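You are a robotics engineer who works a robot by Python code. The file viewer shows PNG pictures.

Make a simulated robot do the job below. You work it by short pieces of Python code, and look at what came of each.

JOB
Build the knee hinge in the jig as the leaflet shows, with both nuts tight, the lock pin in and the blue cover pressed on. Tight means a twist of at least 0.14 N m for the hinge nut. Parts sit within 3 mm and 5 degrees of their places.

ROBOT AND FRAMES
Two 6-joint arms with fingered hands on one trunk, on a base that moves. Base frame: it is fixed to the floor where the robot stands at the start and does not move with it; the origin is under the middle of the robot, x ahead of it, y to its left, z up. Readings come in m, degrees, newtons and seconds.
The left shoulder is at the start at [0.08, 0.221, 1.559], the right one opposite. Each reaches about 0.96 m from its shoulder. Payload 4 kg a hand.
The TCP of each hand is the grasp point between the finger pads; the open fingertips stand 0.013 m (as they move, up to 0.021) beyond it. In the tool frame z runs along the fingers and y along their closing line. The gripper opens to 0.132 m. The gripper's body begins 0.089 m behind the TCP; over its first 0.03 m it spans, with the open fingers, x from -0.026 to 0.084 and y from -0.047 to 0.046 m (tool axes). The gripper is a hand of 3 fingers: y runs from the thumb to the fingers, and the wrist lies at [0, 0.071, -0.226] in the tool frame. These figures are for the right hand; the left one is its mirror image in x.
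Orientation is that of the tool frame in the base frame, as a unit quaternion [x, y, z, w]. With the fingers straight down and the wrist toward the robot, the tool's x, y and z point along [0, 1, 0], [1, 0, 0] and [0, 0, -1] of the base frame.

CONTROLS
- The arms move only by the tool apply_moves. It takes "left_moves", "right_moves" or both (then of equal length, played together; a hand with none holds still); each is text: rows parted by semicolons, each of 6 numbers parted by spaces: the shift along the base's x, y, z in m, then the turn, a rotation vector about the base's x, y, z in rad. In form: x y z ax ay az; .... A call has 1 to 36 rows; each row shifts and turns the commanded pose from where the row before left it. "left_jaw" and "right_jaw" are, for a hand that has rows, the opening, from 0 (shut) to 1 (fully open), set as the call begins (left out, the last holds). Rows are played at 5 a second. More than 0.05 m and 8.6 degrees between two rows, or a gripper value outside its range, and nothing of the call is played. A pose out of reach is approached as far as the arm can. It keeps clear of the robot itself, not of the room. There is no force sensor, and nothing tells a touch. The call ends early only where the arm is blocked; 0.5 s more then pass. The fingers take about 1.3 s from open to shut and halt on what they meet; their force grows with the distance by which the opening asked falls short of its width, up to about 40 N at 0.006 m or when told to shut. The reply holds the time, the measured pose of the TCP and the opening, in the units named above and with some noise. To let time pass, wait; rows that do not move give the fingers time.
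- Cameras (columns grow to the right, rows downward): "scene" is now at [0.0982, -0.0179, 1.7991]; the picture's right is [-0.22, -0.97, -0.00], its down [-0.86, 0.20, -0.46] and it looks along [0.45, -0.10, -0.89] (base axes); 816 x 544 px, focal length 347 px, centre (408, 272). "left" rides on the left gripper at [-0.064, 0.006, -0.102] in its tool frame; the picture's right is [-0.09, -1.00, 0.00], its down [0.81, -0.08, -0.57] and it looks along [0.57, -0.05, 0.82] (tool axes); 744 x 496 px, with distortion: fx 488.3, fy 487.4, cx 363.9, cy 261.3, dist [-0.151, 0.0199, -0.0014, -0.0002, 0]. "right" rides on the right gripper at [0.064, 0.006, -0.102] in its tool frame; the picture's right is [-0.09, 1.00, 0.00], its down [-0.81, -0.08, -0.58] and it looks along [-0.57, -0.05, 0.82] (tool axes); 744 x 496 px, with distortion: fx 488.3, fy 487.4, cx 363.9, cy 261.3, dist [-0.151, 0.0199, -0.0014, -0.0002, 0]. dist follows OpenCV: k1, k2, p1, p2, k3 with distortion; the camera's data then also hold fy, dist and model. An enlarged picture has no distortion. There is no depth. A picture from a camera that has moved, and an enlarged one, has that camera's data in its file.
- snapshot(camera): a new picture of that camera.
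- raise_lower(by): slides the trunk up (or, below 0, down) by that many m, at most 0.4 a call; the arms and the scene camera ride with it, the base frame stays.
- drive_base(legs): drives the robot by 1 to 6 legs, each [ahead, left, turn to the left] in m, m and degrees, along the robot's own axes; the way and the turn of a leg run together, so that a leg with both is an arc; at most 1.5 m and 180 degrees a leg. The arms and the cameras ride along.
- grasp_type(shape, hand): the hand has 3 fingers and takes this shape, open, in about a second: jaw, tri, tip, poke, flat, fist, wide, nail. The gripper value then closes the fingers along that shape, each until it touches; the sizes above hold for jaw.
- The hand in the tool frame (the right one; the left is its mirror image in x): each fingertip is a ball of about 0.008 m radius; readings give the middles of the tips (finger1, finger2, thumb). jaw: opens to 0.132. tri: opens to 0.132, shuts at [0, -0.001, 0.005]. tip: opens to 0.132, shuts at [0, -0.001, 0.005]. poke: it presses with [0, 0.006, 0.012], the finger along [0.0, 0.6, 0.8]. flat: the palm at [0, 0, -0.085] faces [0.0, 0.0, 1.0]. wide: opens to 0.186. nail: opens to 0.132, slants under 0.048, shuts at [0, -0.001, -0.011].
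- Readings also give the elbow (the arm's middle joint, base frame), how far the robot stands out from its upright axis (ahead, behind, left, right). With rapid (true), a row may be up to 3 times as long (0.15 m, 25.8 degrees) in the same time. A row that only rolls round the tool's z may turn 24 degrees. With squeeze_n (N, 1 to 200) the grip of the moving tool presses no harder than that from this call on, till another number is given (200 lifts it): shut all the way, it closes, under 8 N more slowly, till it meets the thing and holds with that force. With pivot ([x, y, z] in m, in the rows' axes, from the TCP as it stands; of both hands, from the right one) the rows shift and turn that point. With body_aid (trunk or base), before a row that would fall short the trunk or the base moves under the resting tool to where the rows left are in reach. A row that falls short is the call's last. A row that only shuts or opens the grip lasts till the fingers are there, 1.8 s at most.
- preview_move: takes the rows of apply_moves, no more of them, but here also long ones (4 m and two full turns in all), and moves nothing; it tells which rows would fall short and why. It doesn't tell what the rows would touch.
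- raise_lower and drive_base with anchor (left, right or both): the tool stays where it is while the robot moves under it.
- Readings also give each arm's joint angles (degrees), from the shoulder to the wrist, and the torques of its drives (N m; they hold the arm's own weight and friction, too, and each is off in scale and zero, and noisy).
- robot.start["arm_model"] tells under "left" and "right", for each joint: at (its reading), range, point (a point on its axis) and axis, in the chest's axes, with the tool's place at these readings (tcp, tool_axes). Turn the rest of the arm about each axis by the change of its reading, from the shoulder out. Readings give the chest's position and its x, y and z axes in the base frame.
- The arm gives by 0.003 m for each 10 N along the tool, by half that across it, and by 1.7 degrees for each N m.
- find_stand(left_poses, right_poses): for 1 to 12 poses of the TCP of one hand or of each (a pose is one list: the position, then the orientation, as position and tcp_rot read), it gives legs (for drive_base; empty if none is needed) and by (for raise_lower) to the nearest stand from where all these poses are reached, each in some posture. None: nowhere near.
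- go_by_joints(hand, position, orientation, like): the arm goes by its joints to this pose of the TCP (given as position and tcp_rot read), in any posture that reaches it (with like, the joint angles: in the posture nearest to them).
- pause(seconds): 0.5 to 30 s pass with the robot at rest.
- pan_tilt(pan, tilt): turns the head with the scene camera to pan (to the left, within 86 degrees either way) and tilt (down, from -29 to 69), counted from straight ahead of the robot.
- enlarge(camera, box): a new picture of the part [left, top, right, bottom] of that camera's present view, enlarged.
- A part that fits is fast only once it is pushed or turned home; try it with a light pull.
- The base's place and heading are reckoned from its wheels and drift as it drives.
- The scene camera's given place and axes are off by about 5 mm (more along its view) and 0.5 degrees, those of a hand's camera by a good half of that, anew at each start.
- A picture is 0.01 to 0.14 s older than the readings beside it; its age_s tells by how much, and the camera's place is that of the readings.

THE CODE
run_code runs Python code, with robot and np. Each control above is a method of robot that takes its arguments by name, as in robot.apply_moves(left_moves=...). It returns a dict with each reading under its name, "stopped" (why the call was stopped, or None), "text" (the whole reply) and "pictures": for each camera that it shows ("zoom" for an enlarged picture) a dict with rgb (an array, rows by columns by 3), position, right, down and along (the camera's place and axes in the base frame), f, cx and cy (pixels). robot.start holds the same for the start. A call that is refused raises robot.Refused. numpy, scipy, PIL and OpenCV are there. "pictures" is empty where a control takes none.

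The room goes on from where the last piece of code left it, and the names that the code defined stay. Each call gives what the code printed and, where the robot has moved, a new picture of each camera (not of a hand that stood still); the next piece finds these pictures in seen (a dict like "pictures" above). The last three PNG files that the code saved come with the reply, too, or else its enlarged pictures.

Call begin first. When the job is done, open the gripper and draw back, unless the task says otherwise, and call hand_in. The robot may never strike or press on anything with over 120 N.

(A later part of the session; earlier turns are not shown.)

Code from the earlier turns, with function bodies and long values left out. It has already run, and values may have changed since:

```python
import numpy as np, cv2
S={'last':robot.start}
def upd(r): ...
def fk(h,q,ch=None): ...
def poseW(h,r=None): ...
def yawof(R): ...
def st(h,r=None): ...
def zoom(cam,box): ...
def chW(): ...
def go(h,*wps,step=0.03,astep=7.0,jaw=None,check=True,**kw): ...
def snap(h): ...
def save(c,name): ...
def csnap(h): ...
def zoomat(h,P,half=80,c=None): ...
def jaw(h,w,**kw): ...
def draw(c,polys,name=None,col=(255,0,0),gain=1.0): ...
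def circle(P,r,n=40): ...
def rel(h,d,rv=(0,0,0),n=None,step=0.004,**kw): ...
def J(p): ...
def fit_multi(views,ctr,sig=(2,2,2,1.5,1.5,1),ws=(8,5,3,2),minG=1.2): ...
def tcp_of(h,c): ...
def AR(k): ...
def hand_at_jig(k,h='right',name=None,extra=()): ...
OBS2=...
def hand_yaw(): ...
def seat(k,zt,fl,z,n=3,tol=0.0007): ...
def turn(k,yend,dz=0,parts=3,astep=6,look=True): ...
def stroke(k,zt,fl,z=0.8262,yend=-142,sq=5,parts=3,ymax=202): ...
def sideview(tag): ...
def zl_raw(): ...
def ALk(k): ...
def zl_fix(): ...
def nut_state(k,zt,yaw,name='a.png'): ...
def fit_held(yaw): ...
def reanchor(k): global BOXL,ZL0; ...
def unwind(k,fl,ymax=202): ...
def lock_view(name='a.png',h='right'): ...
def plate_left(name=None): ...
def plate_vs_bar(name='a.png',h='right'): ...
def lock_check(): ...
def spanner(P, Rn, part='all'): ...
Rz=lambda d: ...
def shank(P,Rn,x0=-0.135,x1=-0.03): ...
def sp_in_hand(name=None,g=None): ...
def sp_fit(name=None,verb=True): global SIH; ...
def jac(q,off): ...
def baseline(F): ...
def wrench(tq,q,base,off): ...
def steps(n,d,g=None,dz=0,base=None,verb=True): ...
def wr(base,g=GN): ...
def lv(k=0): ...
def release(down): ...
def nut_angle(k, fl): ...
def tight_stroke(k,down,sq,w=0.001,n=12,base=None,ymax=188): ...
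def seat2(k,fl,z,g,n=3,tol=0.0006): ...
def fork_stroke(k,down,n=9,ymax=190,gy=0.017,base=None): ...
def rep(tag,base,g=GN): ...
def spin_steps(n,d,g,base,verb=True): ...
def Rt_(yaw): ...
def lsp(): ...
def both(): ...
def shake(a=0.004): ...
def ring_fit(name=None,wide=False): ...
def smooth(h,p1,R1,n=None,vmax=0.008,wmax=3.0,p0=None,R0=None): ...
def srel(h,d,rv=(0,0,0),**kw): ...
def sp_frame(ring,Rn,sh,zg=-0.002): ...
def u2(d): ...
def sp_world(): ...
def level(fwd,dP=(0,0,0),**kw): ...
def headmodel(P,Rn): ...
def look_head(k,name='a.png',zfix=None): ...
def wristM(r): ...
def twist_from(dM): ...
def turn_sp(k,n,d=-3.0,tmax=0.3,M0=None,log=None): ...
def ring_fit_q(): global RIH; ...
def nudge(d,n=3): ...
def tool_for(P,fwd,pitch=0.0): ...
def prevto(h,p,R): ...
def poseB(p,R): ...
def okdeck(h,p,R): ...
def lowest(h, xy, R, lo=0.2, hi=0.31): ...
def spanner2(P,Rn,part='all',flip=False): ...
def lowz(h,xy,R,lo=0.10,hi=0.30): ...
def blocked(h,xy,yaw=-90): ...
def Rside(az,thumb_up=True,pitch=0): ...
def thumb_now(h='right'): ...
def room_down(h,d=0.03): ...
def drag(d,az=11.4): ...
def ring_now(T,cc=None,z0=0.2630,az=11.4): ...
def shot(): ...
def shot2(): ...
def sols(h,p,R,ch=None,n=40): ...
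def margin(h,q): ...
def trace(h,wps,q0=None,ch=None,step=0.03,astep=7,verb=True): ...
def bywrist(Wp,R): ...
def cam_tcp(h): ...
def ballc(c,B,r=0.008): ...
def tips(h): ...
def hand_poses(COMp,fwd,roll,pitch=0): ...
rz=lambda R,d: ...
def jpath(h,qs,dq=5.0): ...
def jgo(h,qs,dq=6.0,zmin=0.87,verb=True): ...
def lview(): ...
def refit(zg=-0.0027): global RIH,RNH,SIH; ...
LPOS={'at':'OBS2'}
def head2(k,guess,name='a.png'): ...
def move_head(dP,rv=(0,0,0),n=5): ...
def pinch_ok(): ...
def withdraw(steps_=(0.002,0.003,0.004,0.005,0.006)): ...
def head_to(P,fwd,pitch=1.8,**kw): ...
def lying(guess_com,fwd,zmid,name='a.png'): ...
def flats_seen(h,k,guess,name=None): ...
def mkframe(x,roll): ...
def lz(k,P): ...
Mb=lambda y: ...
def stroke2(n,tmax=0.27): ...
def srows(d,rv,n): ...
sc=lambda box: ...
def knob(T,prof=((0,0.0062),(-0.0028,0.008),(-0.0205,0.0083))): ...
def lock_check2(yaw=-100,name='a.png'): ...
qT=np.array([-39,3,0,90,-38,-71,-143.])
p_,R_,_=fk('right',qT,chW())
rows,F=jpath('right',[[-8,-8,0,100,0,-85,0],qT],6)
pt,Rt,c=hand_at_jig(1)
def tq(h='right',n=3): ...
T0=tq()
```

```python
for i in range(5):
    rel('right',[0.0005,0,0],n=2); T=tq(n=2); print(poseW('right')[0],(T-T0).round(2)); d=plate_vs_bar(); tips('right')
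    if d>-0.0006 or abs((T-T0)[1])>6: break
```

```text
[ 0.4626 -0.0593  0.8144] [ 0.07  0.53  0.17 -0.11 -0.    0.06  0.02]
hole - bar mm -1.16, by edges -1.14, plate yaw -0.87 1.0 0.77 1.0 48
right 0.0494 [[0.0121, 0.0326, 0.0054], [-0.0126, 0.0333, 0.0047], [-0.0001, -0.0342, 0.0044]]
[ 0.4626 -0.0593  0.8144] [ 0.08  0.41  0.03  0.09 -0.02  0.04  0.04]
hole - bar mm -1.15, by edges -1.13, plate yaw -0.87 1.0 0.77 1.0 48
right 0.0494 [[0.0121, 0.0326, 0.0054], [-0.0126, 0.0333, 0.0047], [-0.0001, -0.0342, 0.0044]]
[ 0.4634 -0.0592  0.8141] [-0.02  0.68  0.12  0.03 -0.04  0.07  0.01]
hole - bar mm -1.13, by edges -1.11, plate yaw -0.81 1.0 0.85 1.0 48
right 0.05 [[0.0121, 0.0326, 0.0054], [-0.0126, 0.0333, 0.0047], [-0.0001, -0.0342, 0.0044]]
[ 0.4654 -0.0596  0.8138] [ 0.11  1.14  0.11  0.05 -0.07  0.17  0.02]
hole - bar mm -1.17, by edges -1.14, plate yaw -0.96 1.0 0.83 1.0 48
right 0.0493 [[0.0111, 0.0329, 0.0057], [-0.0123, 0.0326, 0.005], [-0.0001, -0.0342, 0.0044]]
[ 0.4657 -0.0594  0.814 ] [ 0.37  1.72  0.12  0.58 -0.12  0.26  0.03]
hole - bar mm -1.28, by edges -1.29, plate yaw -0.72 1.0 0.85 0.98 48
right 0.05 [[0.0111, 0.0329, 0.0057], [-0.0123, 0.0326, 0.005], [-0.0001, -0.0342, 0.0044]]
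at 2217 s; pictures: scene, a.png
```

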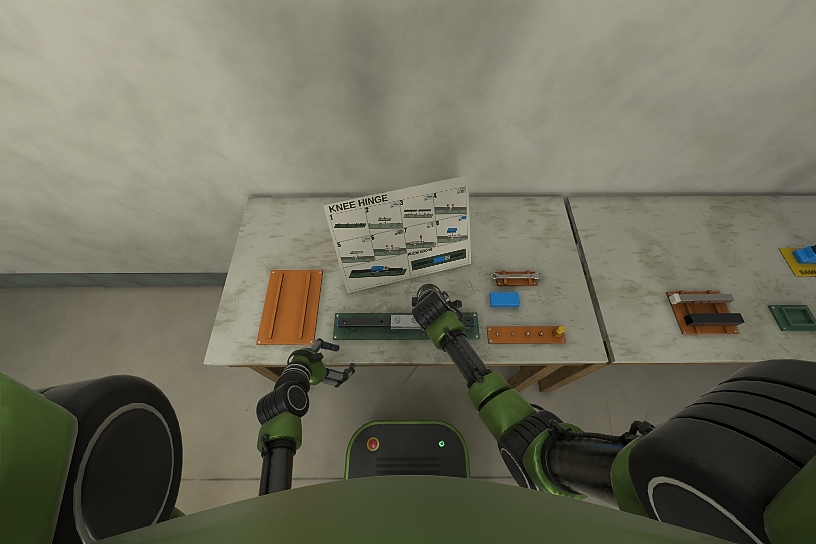

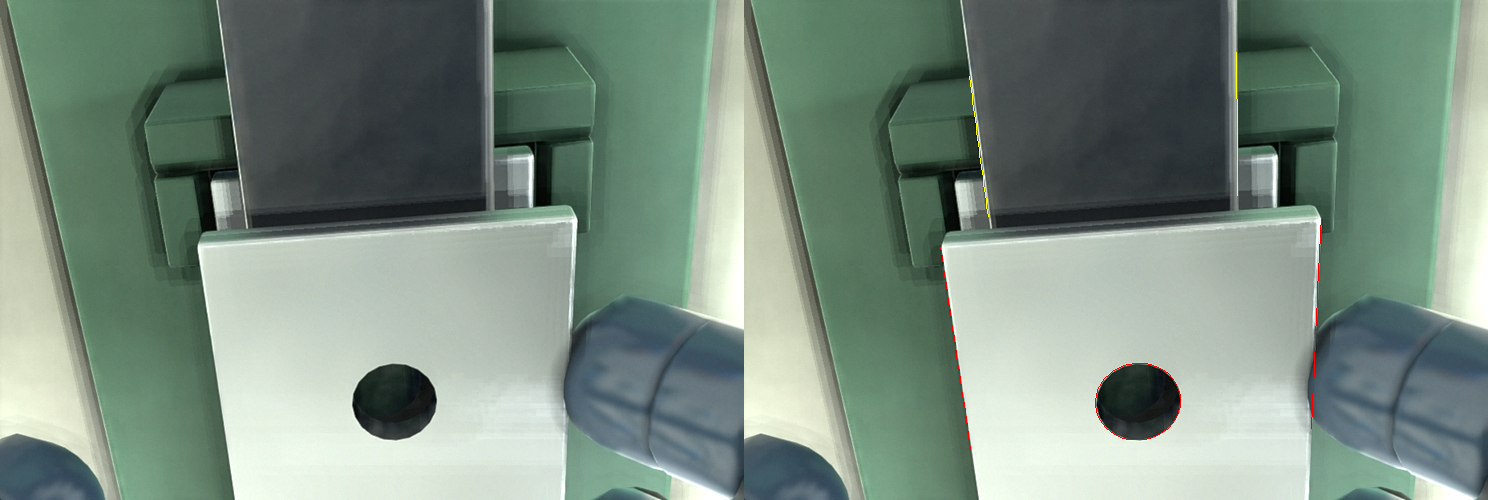

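```python
def lside(P=None,half=70):
    z=zoomat('left',J([0,-0.03,0.80]) if P is None else P,half); return z
z0=lside(); ims=[np.asarray(z0['rgb'])[::-1,::-1]]
for i in range(3):
    rel('right',[0.0006,0,0],n=2); T=tq(n=2); print(poseW('right')[0],(T-T0).round(2)); d=plate_vs_bar(); tips('right')
    if d>-0.0006 or abs((T-T0)[1])>5: break
z1=lside(); ims.append(np.asarray(z1['rgb'])[::-1,::-1]); save((np.hstack(ims)*1.5).clip(0,255).astype(np.uint8),'b.png')
```

```text
[ 0.4656 -0.0594  0.8141] [ 0.28  1.74  0.29  0.41 -0.16  0.29 -0.01]
hole - bar mm -1.32, by edges -1.30, plate yaw -0.86 1.0 0.81 1.0 48
right 0.0492 [[0.0111, 0.0329, 0.0057], [-0.0123, 0.0326, 0.005], [-0.0001, -0.0342, 0.0044]]
[ 0.465  -0.0594  0.8141] [ 0.39  1.8   0.19  0.46 -0.15  0.32  0.03]
hole - bar mm -1.45, by edges -1.46, plate yaw -0.83 1.0 0.83 1.0 48
right 0.0495 [[0.0111, 0.0329, 0.0057], [-0.0116, 0.0335, 0.005], [-0.0001, -0.0342, 0.0044]]
[ 0.4652 -0.0595  0.8139] [ 0.31  1.47 -0.12  0.24 -0.08  0.17 -0.02]
hole - bar mm -1.60, by edges -1.61, plate yaw -0.94 1.0 0.83 1.0 48
right 0.0489 [[0.0129, 0.033, 0.0053], [-0.0116, 0.0335, 0.005], [-0.0001, -0.0342, 0.0044]]
at 2224 s; pictures: scene, a.png, b.png
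```

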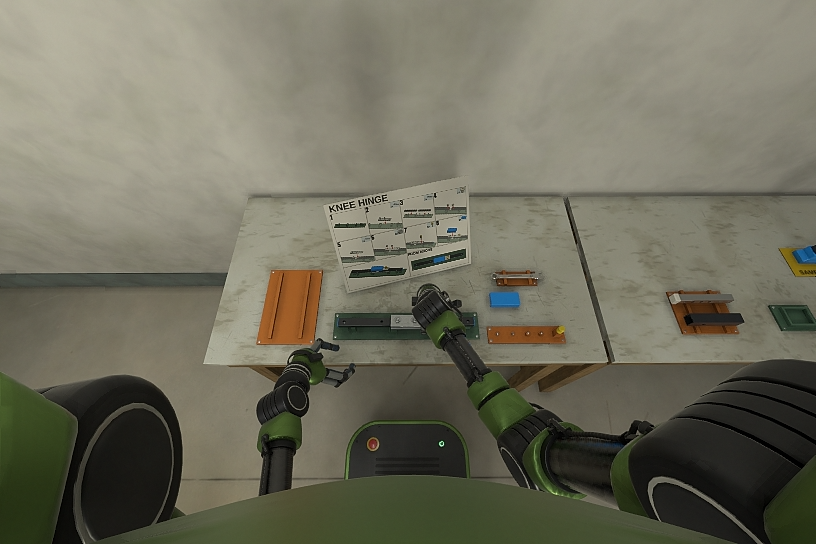

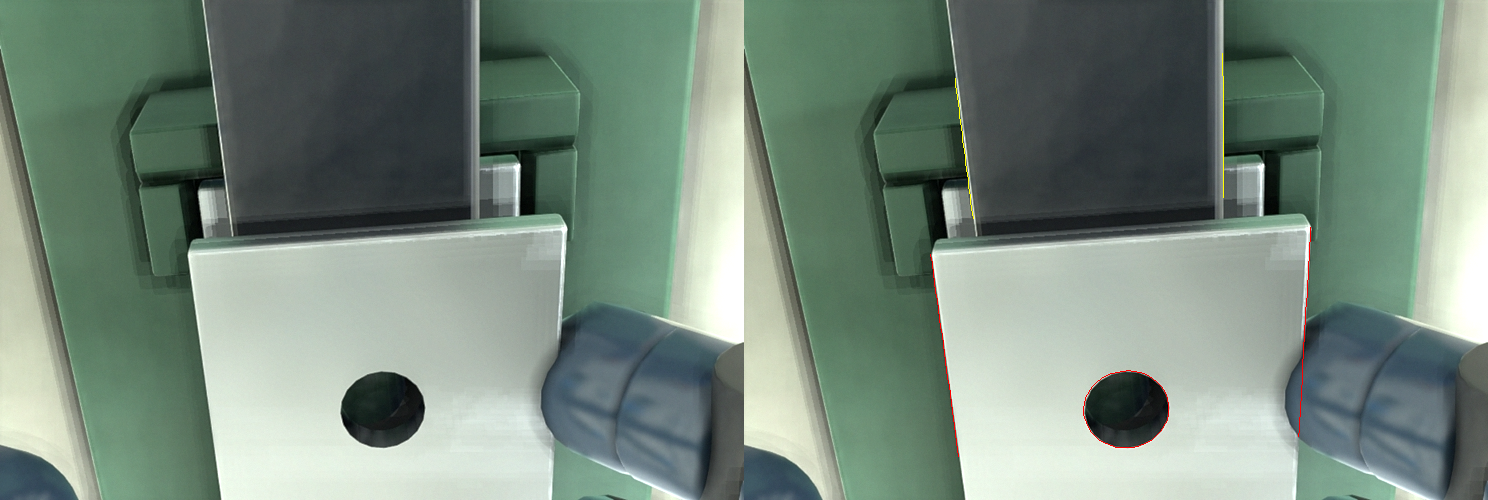

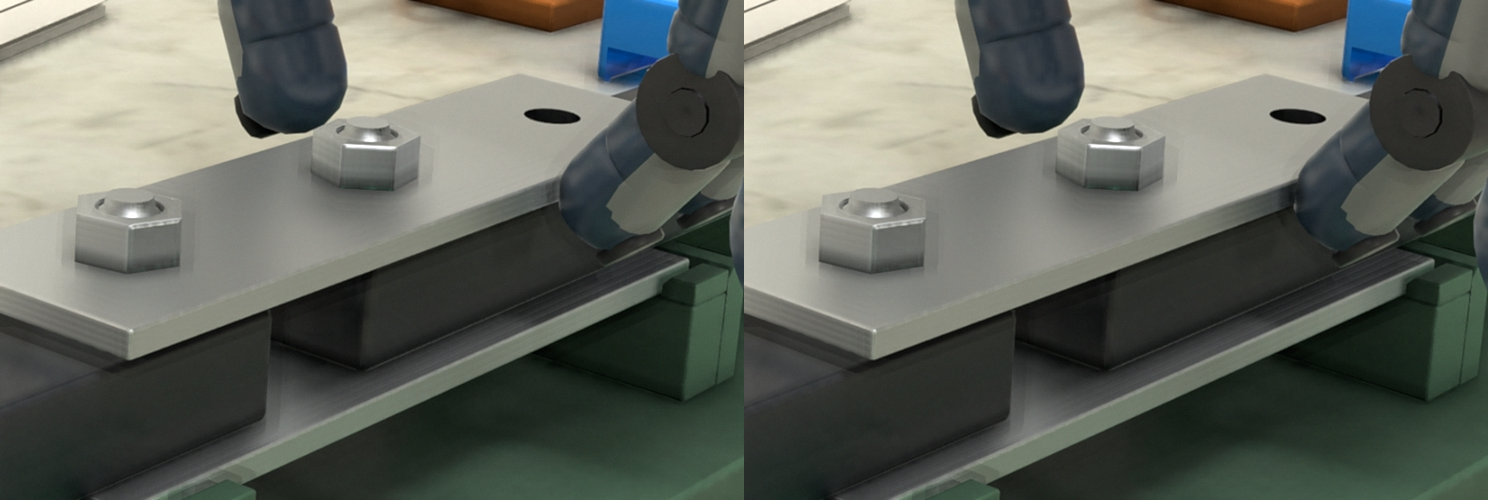

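```python
za=zoomat('left',J([-0.02,-0.055,0.808]),62); zb=zoomat('right',J([-0.018,-0.06,0.809]),110)
save((np.hstack([np.asarray(za['rgb'])[::-1,::-1],np.asarray(zb['rgb'])])*1.7).clip(0,255).astype(np.uint8),'a.png')
pt,Rt,c=hand_at_jig(1,name='b.png'); print(pt,Rt[:,2],poseW('right')[0])
print(pt+Rt@np.array(S['last']['right_fingertips'][0]),pt+Rt@np.array(S['last']['right_fingertips'][1]))
```

```text
cam fix mm [ 0.24 -0.13 -0.29] deg [-0.02 -0.18 -0.21] 268 0.7
[ 0.4656 -0.0583  0.8139] [ 0.0034  0.0021 -1.    ] [ 0.4652 -0.0595  0.8138]
[ 0.4327 -0.0706  0.8084] [ 0.4321 -0.0468  0.8088]
at 2224 s; pictures: scene, a.png, b.png
```

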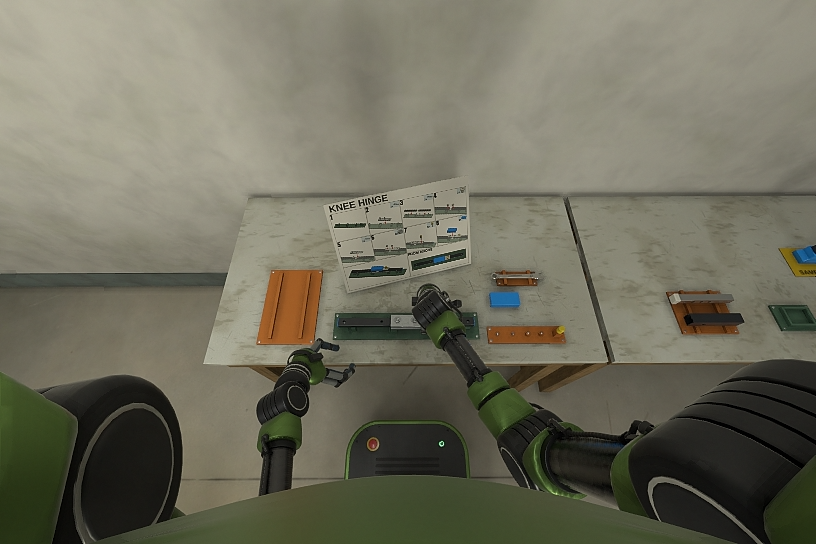

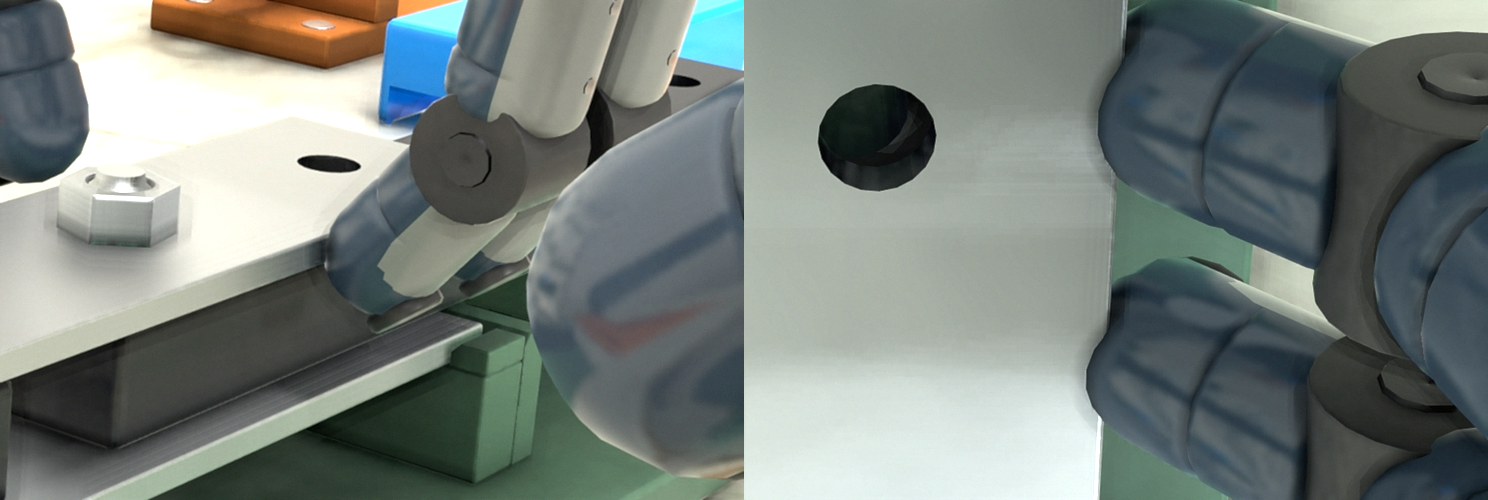

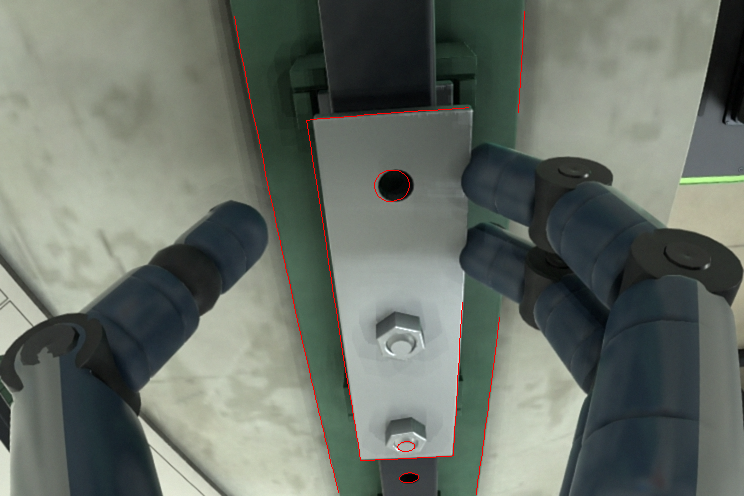

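```python
A=cv2.cvtColor(np.asarray(z0['rgb']),cv2.COLOR_RGB2GRAY)[::-1,::-1].astype(np.float32); B=cv2.cvtColor(np.asarray(z1['rgb']),cv2.COLOR_RGB2GRAY)[::-1,::-1].astype(np.float32)
def shift(A,B,box):
    l,t,r,b=box; W=np.eye(2,3,dtype=np.float32); m=np.zeros(A.shape,np.uint8); m[t:b,l:r]=1
    a=cv2.GaussianBlur(A,(0,0),1.2); bb=cv2.GaussianBlur(B,(0,0),1.2)
    try: cc,W=cv2.findTransformECC(a[t:b,l:r].copy(),bb[t:b,l:r].copy(),W,cv2.MOTION_TRANSLATION,(3,100,1e-6),None,1)
    except Exception as e: return None
    return W[:,2].round(2),round(cc,3)
for n,bx in dict(nut1=(60,175,200,285),nut2=(300,140,430,200),hole=(510,95,595,135),plate_corner=(80,310,190,375),far_corner=(470,65,560,95),bar_corner=(320,320,420,380),bar1_corner=(225,370,290,440),botplate_end=(640,250,690,300),jig=(640,340,740,410),rack=(420,0,600,40),finger=(640,60,735,170)).items(): print(n,shift(A,B,bx))
save(np.clip(128+3*(B-A*B.mean()/A.mean()),0,255).astype(np.uint8),'a.png')
```

```text
nut1 (array([ 0.14, -0.1 ], dtype=float32), 0.997)
nut2 (array([0.87, 0.04], dtype=float32), 0.997)
hole (array([1.5 , 0.28], dtype=float32), 0.974)
plate_corner (array([-0.56, -0.13], dtype=float32), 0.998)
far_corner (array([1.  , 0.58], dtype=float32), 0.886)
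bar_corner (array([-0.37, -0.21], dtype=float32), 0.993)
bar1_corner (array([0.1 , 0.02], dtype=float32), 0.998)
botplate_end (array([0.96, 0.28], dtype=float32), 0.995)
jig (array([-0.07, -0.24], dtype=float32), 0.995)
rack (array([ 0.16, -0.13], dtype=float32), 0.999)
finger (array([-10.69,   0.63], dtype=float32), 0.997)
at 2224 s; pictures: a.png
```

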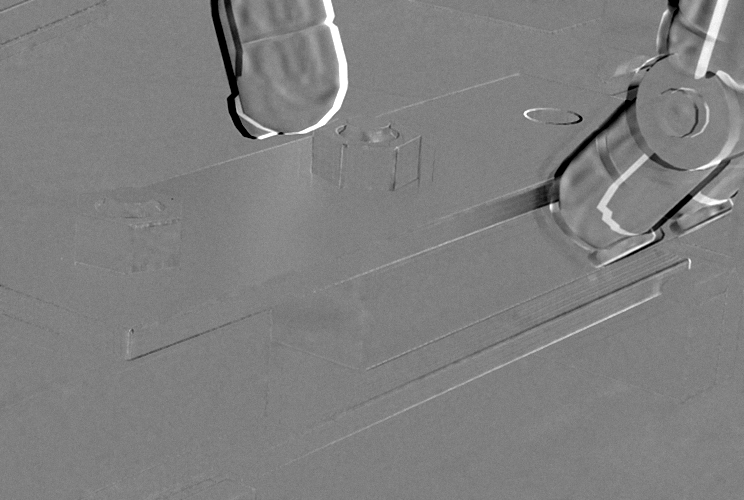

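```python
rel('right',[-0.004,0,0],n=5); print((tq(n=2)-T0).round(2)); plate_vs_bar('b.png')
rel('right',[-0.005,0,0],n=3); rel('right',[0,0,0.04],n=5)
z,top=lock_check()
```

```text
[-0.    0.32  0.21 -0.11 -0.02  0.   -0.01]
hole - bar mm -1.63, by edges -1.60, plate yaw -0.94 1.0 0.79 1.0 48
top hole [ 0.4549 -0.0693  0.811 ] 0.61 cam [0.0027 0.001  0.17  ]
at 2232 s; pictures: scene, right, b.png, a.png
```

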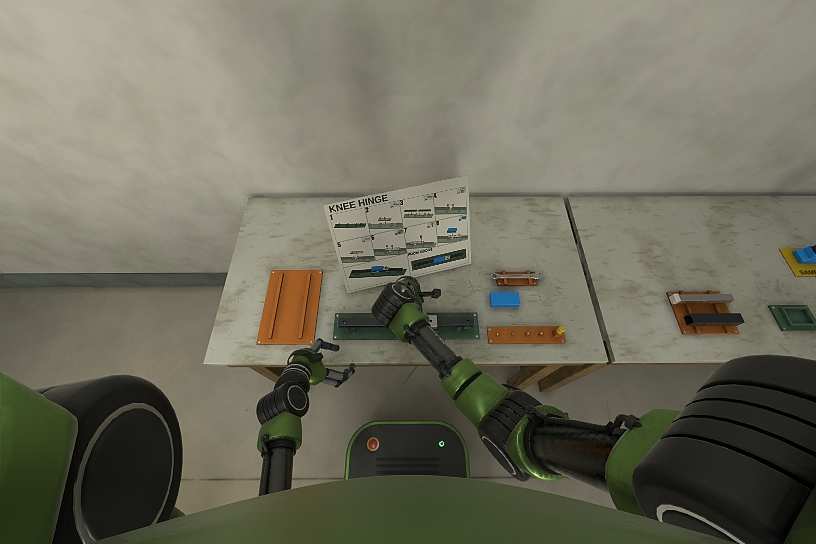

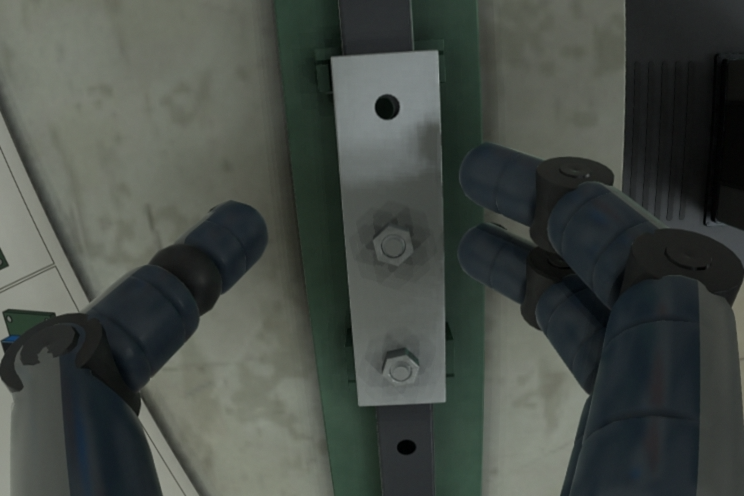

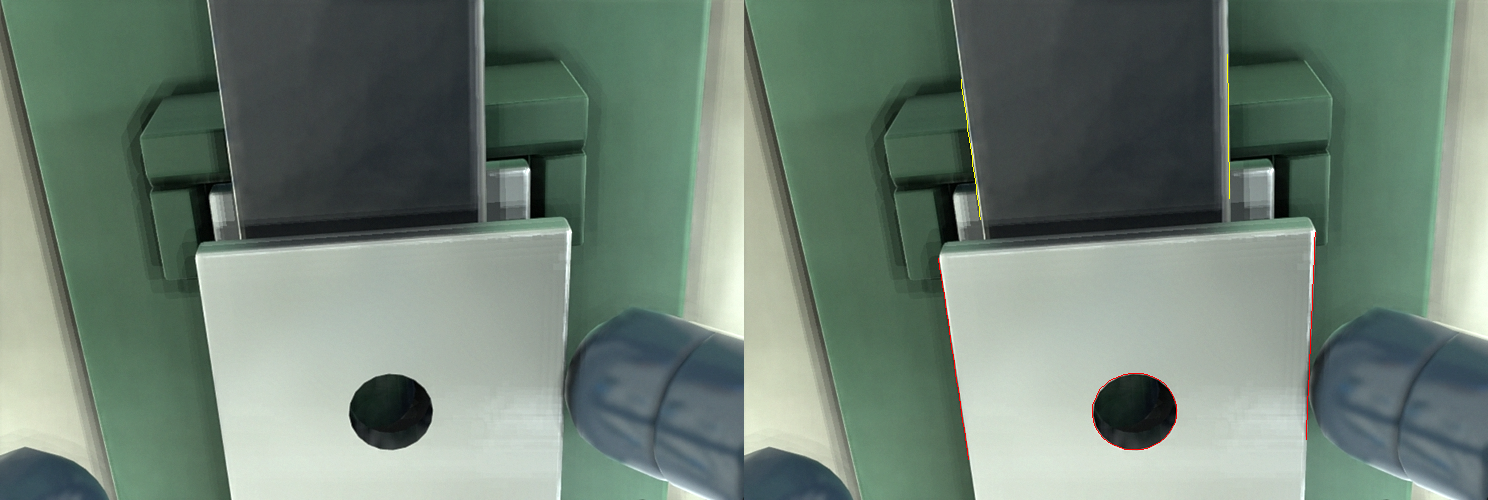

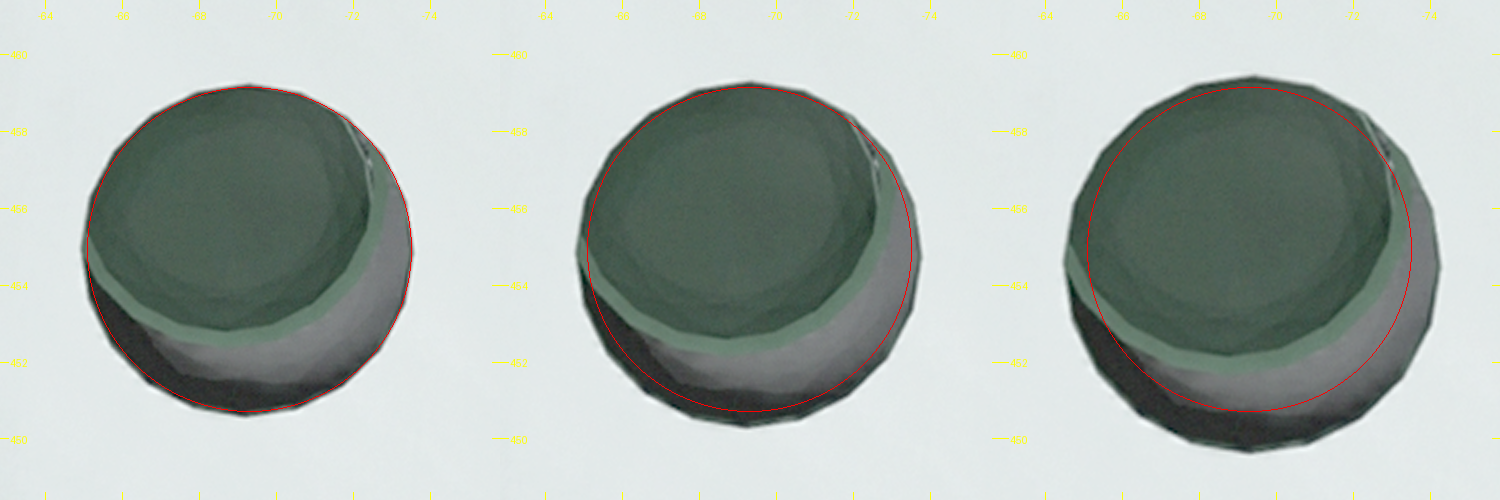

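```python
c=snap('left'); save(c['rgb'][::-1,::-1],'b.png')
z=zoom('left',[410,330,570,437]); save((np.asarray(z['rgb'])[::-1,::-1]*1.3).clip(0,255).astype(np.uint8),'a.png')
```

```text
at 2232 s; pictures: b.png, a.png
```

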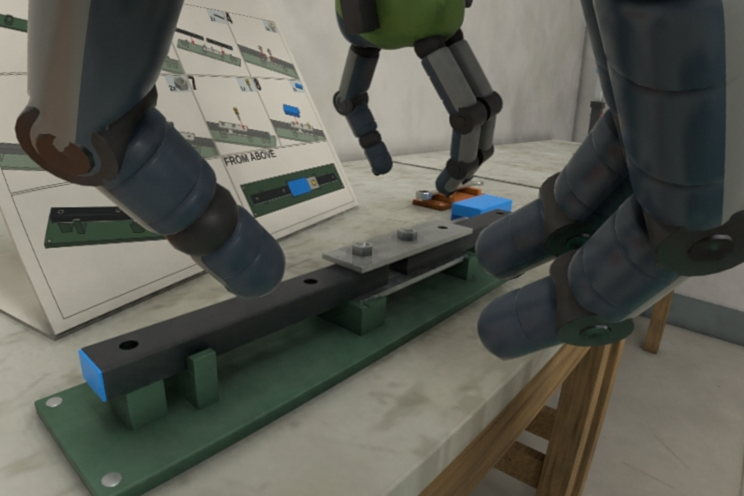

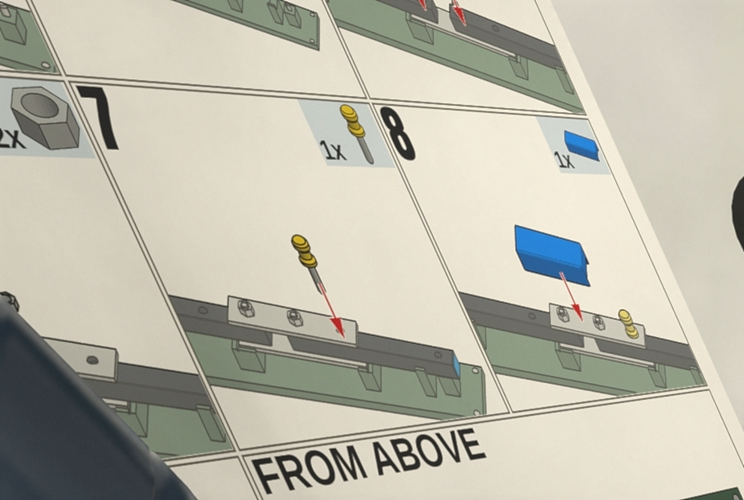

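```python
u=570-355/744*160; v=437-133/500*107
z=zoom('left',[u-22,v-15,u+22,v+15]); save((np.asarray(z['rgb'])[::-1,::-1]*1.3).clip(0,255).astype(np.uint8),'a.png')
```

```text
at 2232 s; pictures: a.png
```

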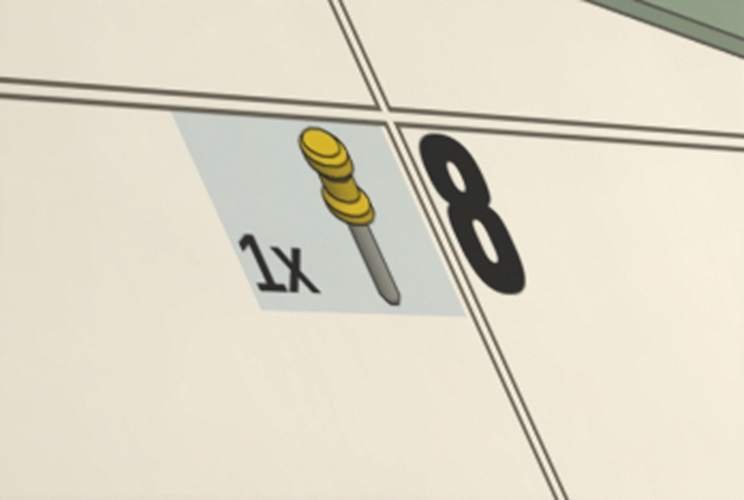

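```python
PIN=np.array([0.4255,-0.4460,0.820]); YP=120
go('right',(np.array([0.44,-0.10,0.93]),150),(np.array([0.43,-0.25,0.92]),YP),(PIN+[0,0,0.06],YP)); st('right')
jaw('right',0.04)
upd(robot.pause(seconds=0.5)); c=csnap('right'); z=zoomat('right',PIN+[0,0,-0.012],75,c)
save(np.hstack([draw(z,[],gain=1.4),draw(z,knob(PIN),gain=1.4)]),'a.png')
```

```text
right p [ 0.4253 -0.4475  0.8792] yaw 119.9 z [-0.002  0.008 -1.   ] w 0.0499 q [28.1, -4.0, 0.0, 91.4, -24.1, -54.7, -140.0] t 2236.1
at 2238 s; pictures: scene, right, a.png
```

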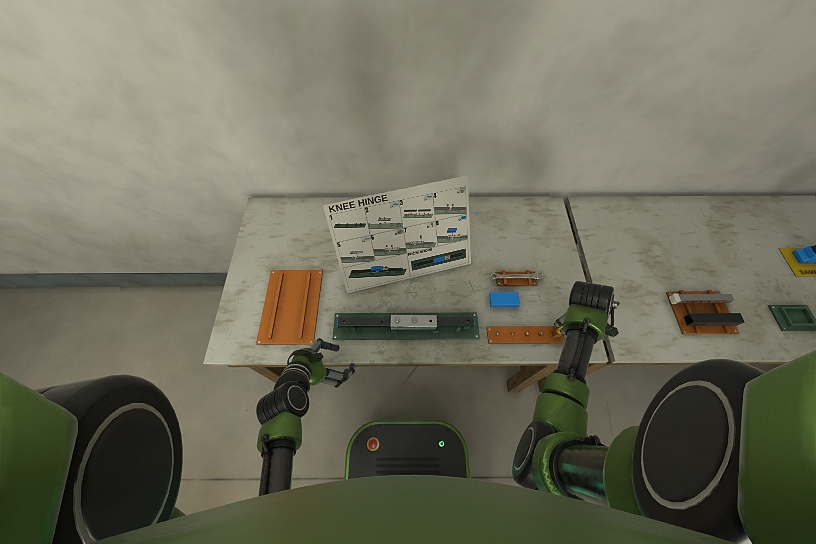

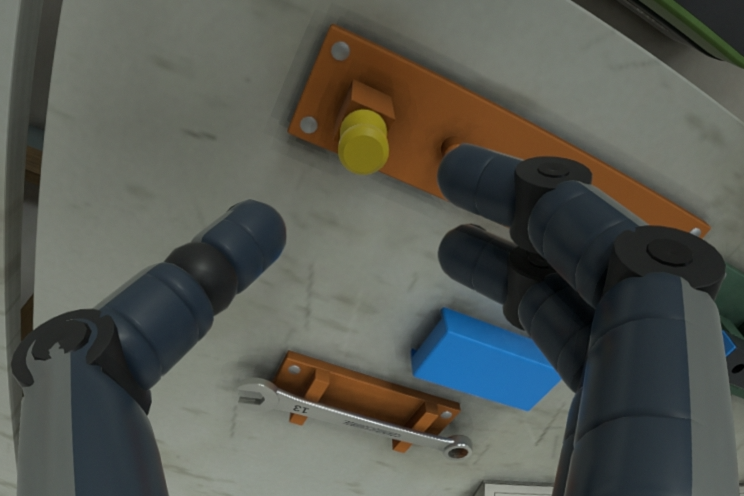

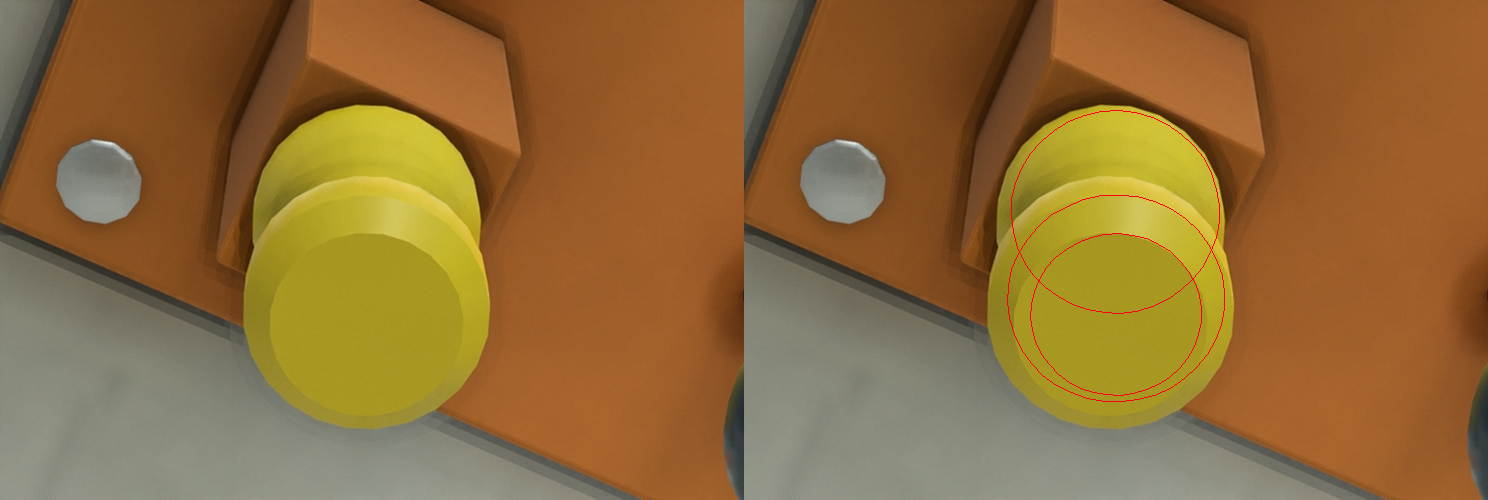

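```python
KP=((0,0.007),(-0.002,0.009))
def knobm(T): return [circle(np.array(T)+[0,0,dz],r_,50) for dz,r_ in KP]
def see_knob(T,name='a.png',sig=(2,2,1.0,0.01,0.01,0.01)):
    upd(robot.pause(seconds=0.5)); c=csnap('right'); z=zoomat('right',np.array(T)+[0,0,-0.008],90,c); m=knobm(T)
    x,tf,info=fit_multi([(z,m)],T,sig=sig,ws=(14,10,7,5,3,2),minG=0.6); T2=np.array(T)+x[:3]; pt,Rt=tcp_of('right',c)
    save(np.hstack([draw(z,[],gain=1.4),draw(z,tf(m),gain=1.4)]),name); print('knob top',T2,info,'in tool mm',(Rt.T@(T2-pt)*1000).round(1),'tcp cam',pt,'read',poseW('right')[0]); return T2,pt,Rt
T2,pt,Rt=see_knob(PIN,'b.png')
tg=np.r_[T2[:2],0.835]-Rt@np.array([0,0.003,0]); rel('right',tg-pt,n=8)
T3,pt,Rt=see_knob(T2)
```

```text
knob top [ 0.426  -0.4463  0.821 ] {'n': 98, 'inl': 0.95, 'sd': array([0.15, 0.07, 0.39, 0.01, 0.01, 0.01])} in tool mm [-1.9  1.  57.8] tcp cam [ 0.425  -0.4485  0.8787] read [ 0.425  -0.4472  0.8792]
knob top [ 0.426  -0.4456  0.821 ] {'n': 98, 'inl': 0.98, 'sd': array([0.12, 0.06, 0.24, 0.01, 0.01, 0.01])} in tool mm [ 0.1  3.8 14. ] tcp cam [ 0.428  -0.4489  0.835 ] read [ 0.4286 -0.4492  0.8356]
at 2241 s; pictures: scene, right, b.png, a.png
```

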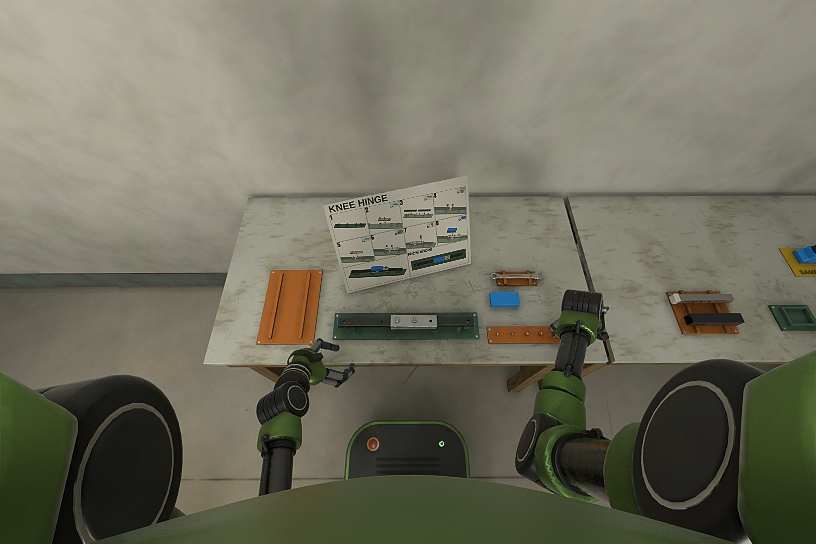

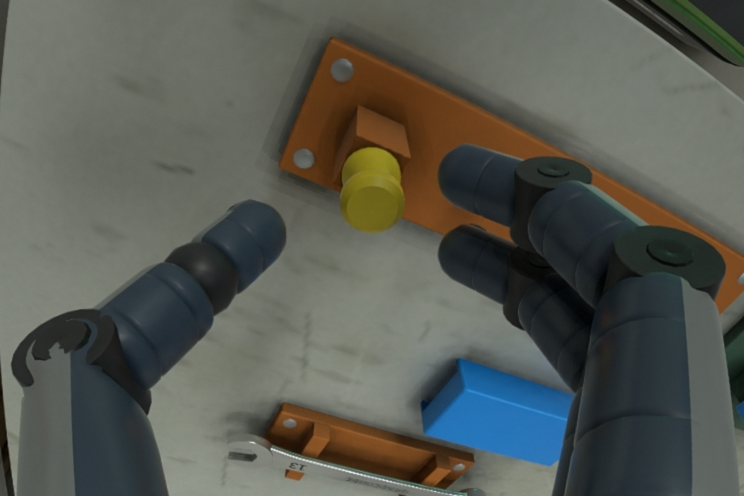

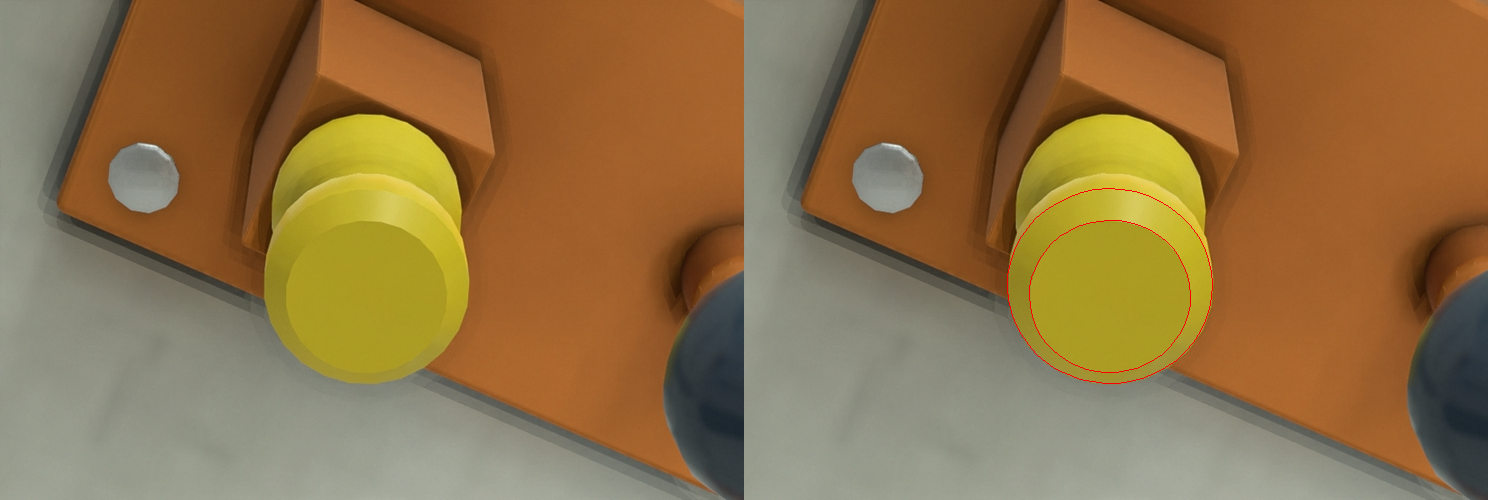

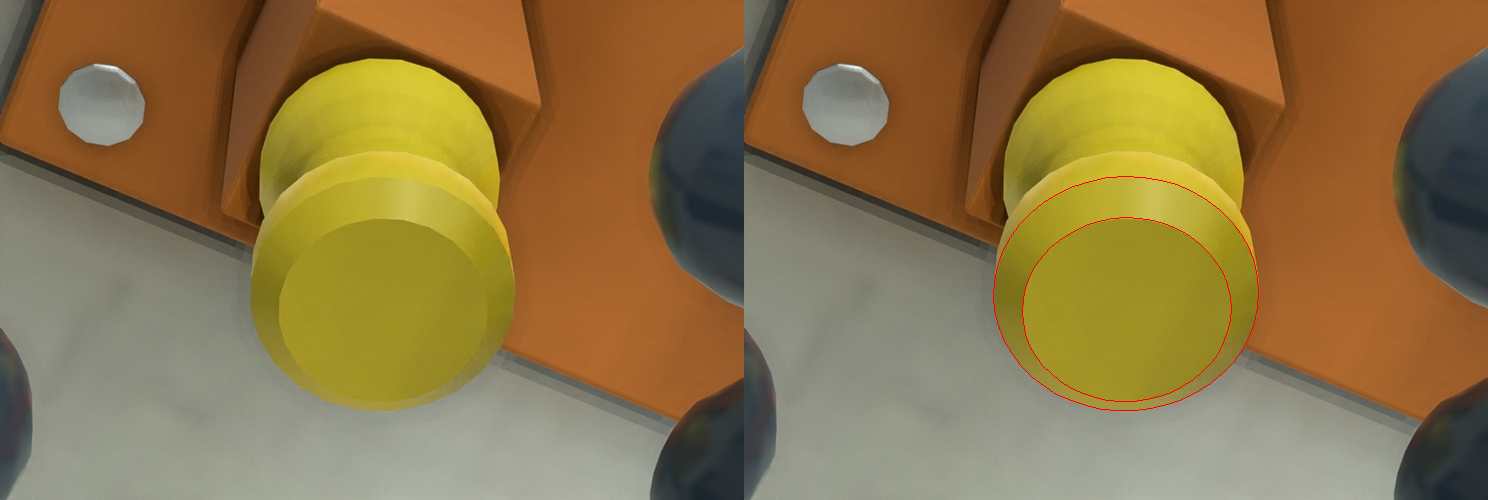

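```python
jaw('left',0.125)
tg=np.r_[T3[:2],0.8145]-Rt@np.array([0,0.003,0]); rel('right',tg-pt,n=6)
T4,pt,Rt=see_knob(T3,'b.png')
z=zoomat('left',T4+[0,0,-0.012],40); save((np.asarray(z['rgb'])[::-1,::-1]*1.4).clip(0,255).astype(np.uint8),'a.png')
```

```text
knob top [ 0.4259 -0.4449  0.8214] {'n': 98, 'inl': 0.99, 'sd': array([0.11, 0.06, 0.18, 0.01, 0.01, 0.01])} in tool mm [ 0.7  3.4 -6.6] tcp cam [ 0.4281 -0.4475  0.8148] read [ 0.4281 -0.4484  0.8139]
at 2244 s; pictures: scene, right, left, b.png, a.png
```

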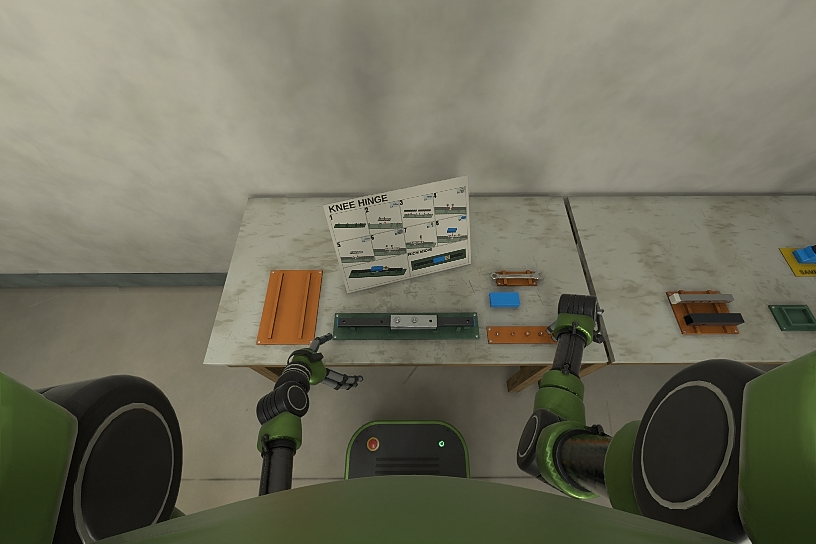

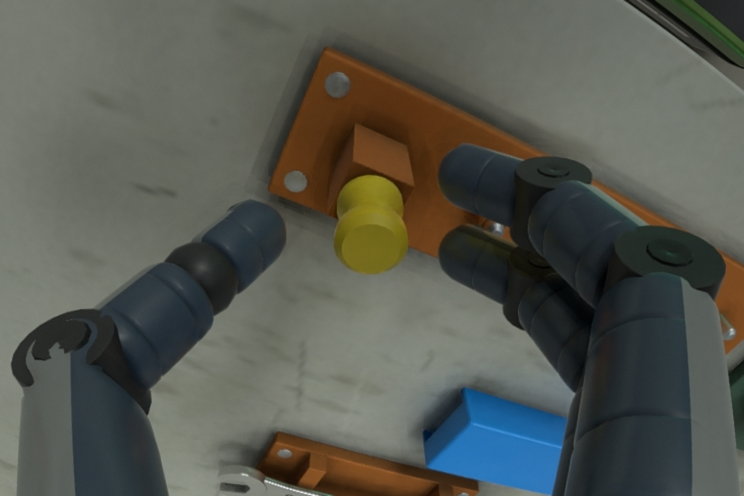

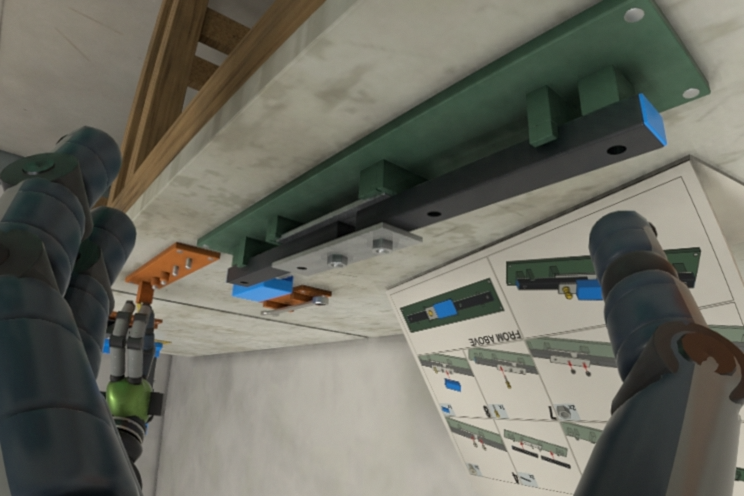

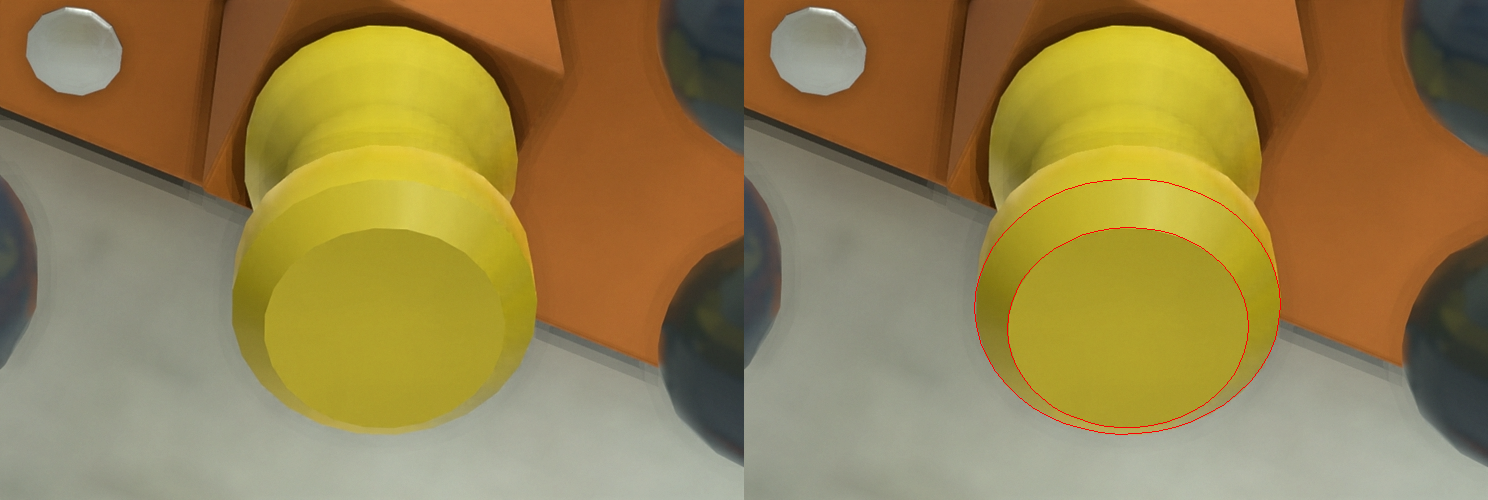

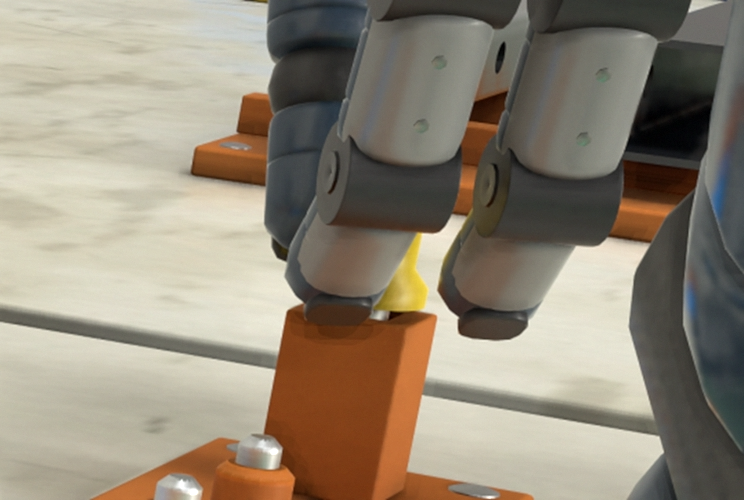

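```python
rel('right',Rt@np.array([0.0006,0,0]),n=2)
jaw('right',0.02,squeeze_n=6); tips('right')
jaw('right',0.0,squeeze_n=6); upd(robot.pause(seconds=0.5)); tips('right')
T5,pt,Rt=see_knob(T4,'b.png',sig=(2,2,1,3,3,0.01))
z=zoomat('left',T4+[0,0,-0.012],40); save((np.asarray(z['rgb'])[::-1,::-1]*1.4).clip(0,255).astype(np.uint8),'a.png')
```

```text
right 0.0197 [[0.0112, 0.0172, 0.0049], [-0.0114, 0.0179, 0.0049], [0.0001, -0.0176, 0.004]]
right 0.0031 [[0.0125, 0.0096, 0.0056], [-0.012, 0.0093, 0.0059], [0.0, -0.0114, 0.0046]]
knob top [ 0.4248 -0.445   0.8214] {'n': 98, 'inl': 0.99, 'sd': array([0.15, 0.08, 0.26, 0.41, 0.4 , 0.01])} in tool mm [ 0.4  4.  -7.4] tcp cam [ 0.4271 -0.4482  0.814 ] read [ 0.4275 -0.4492  0.8138]
at 2248 s; pictures: scene, right, b.png, a.png
```

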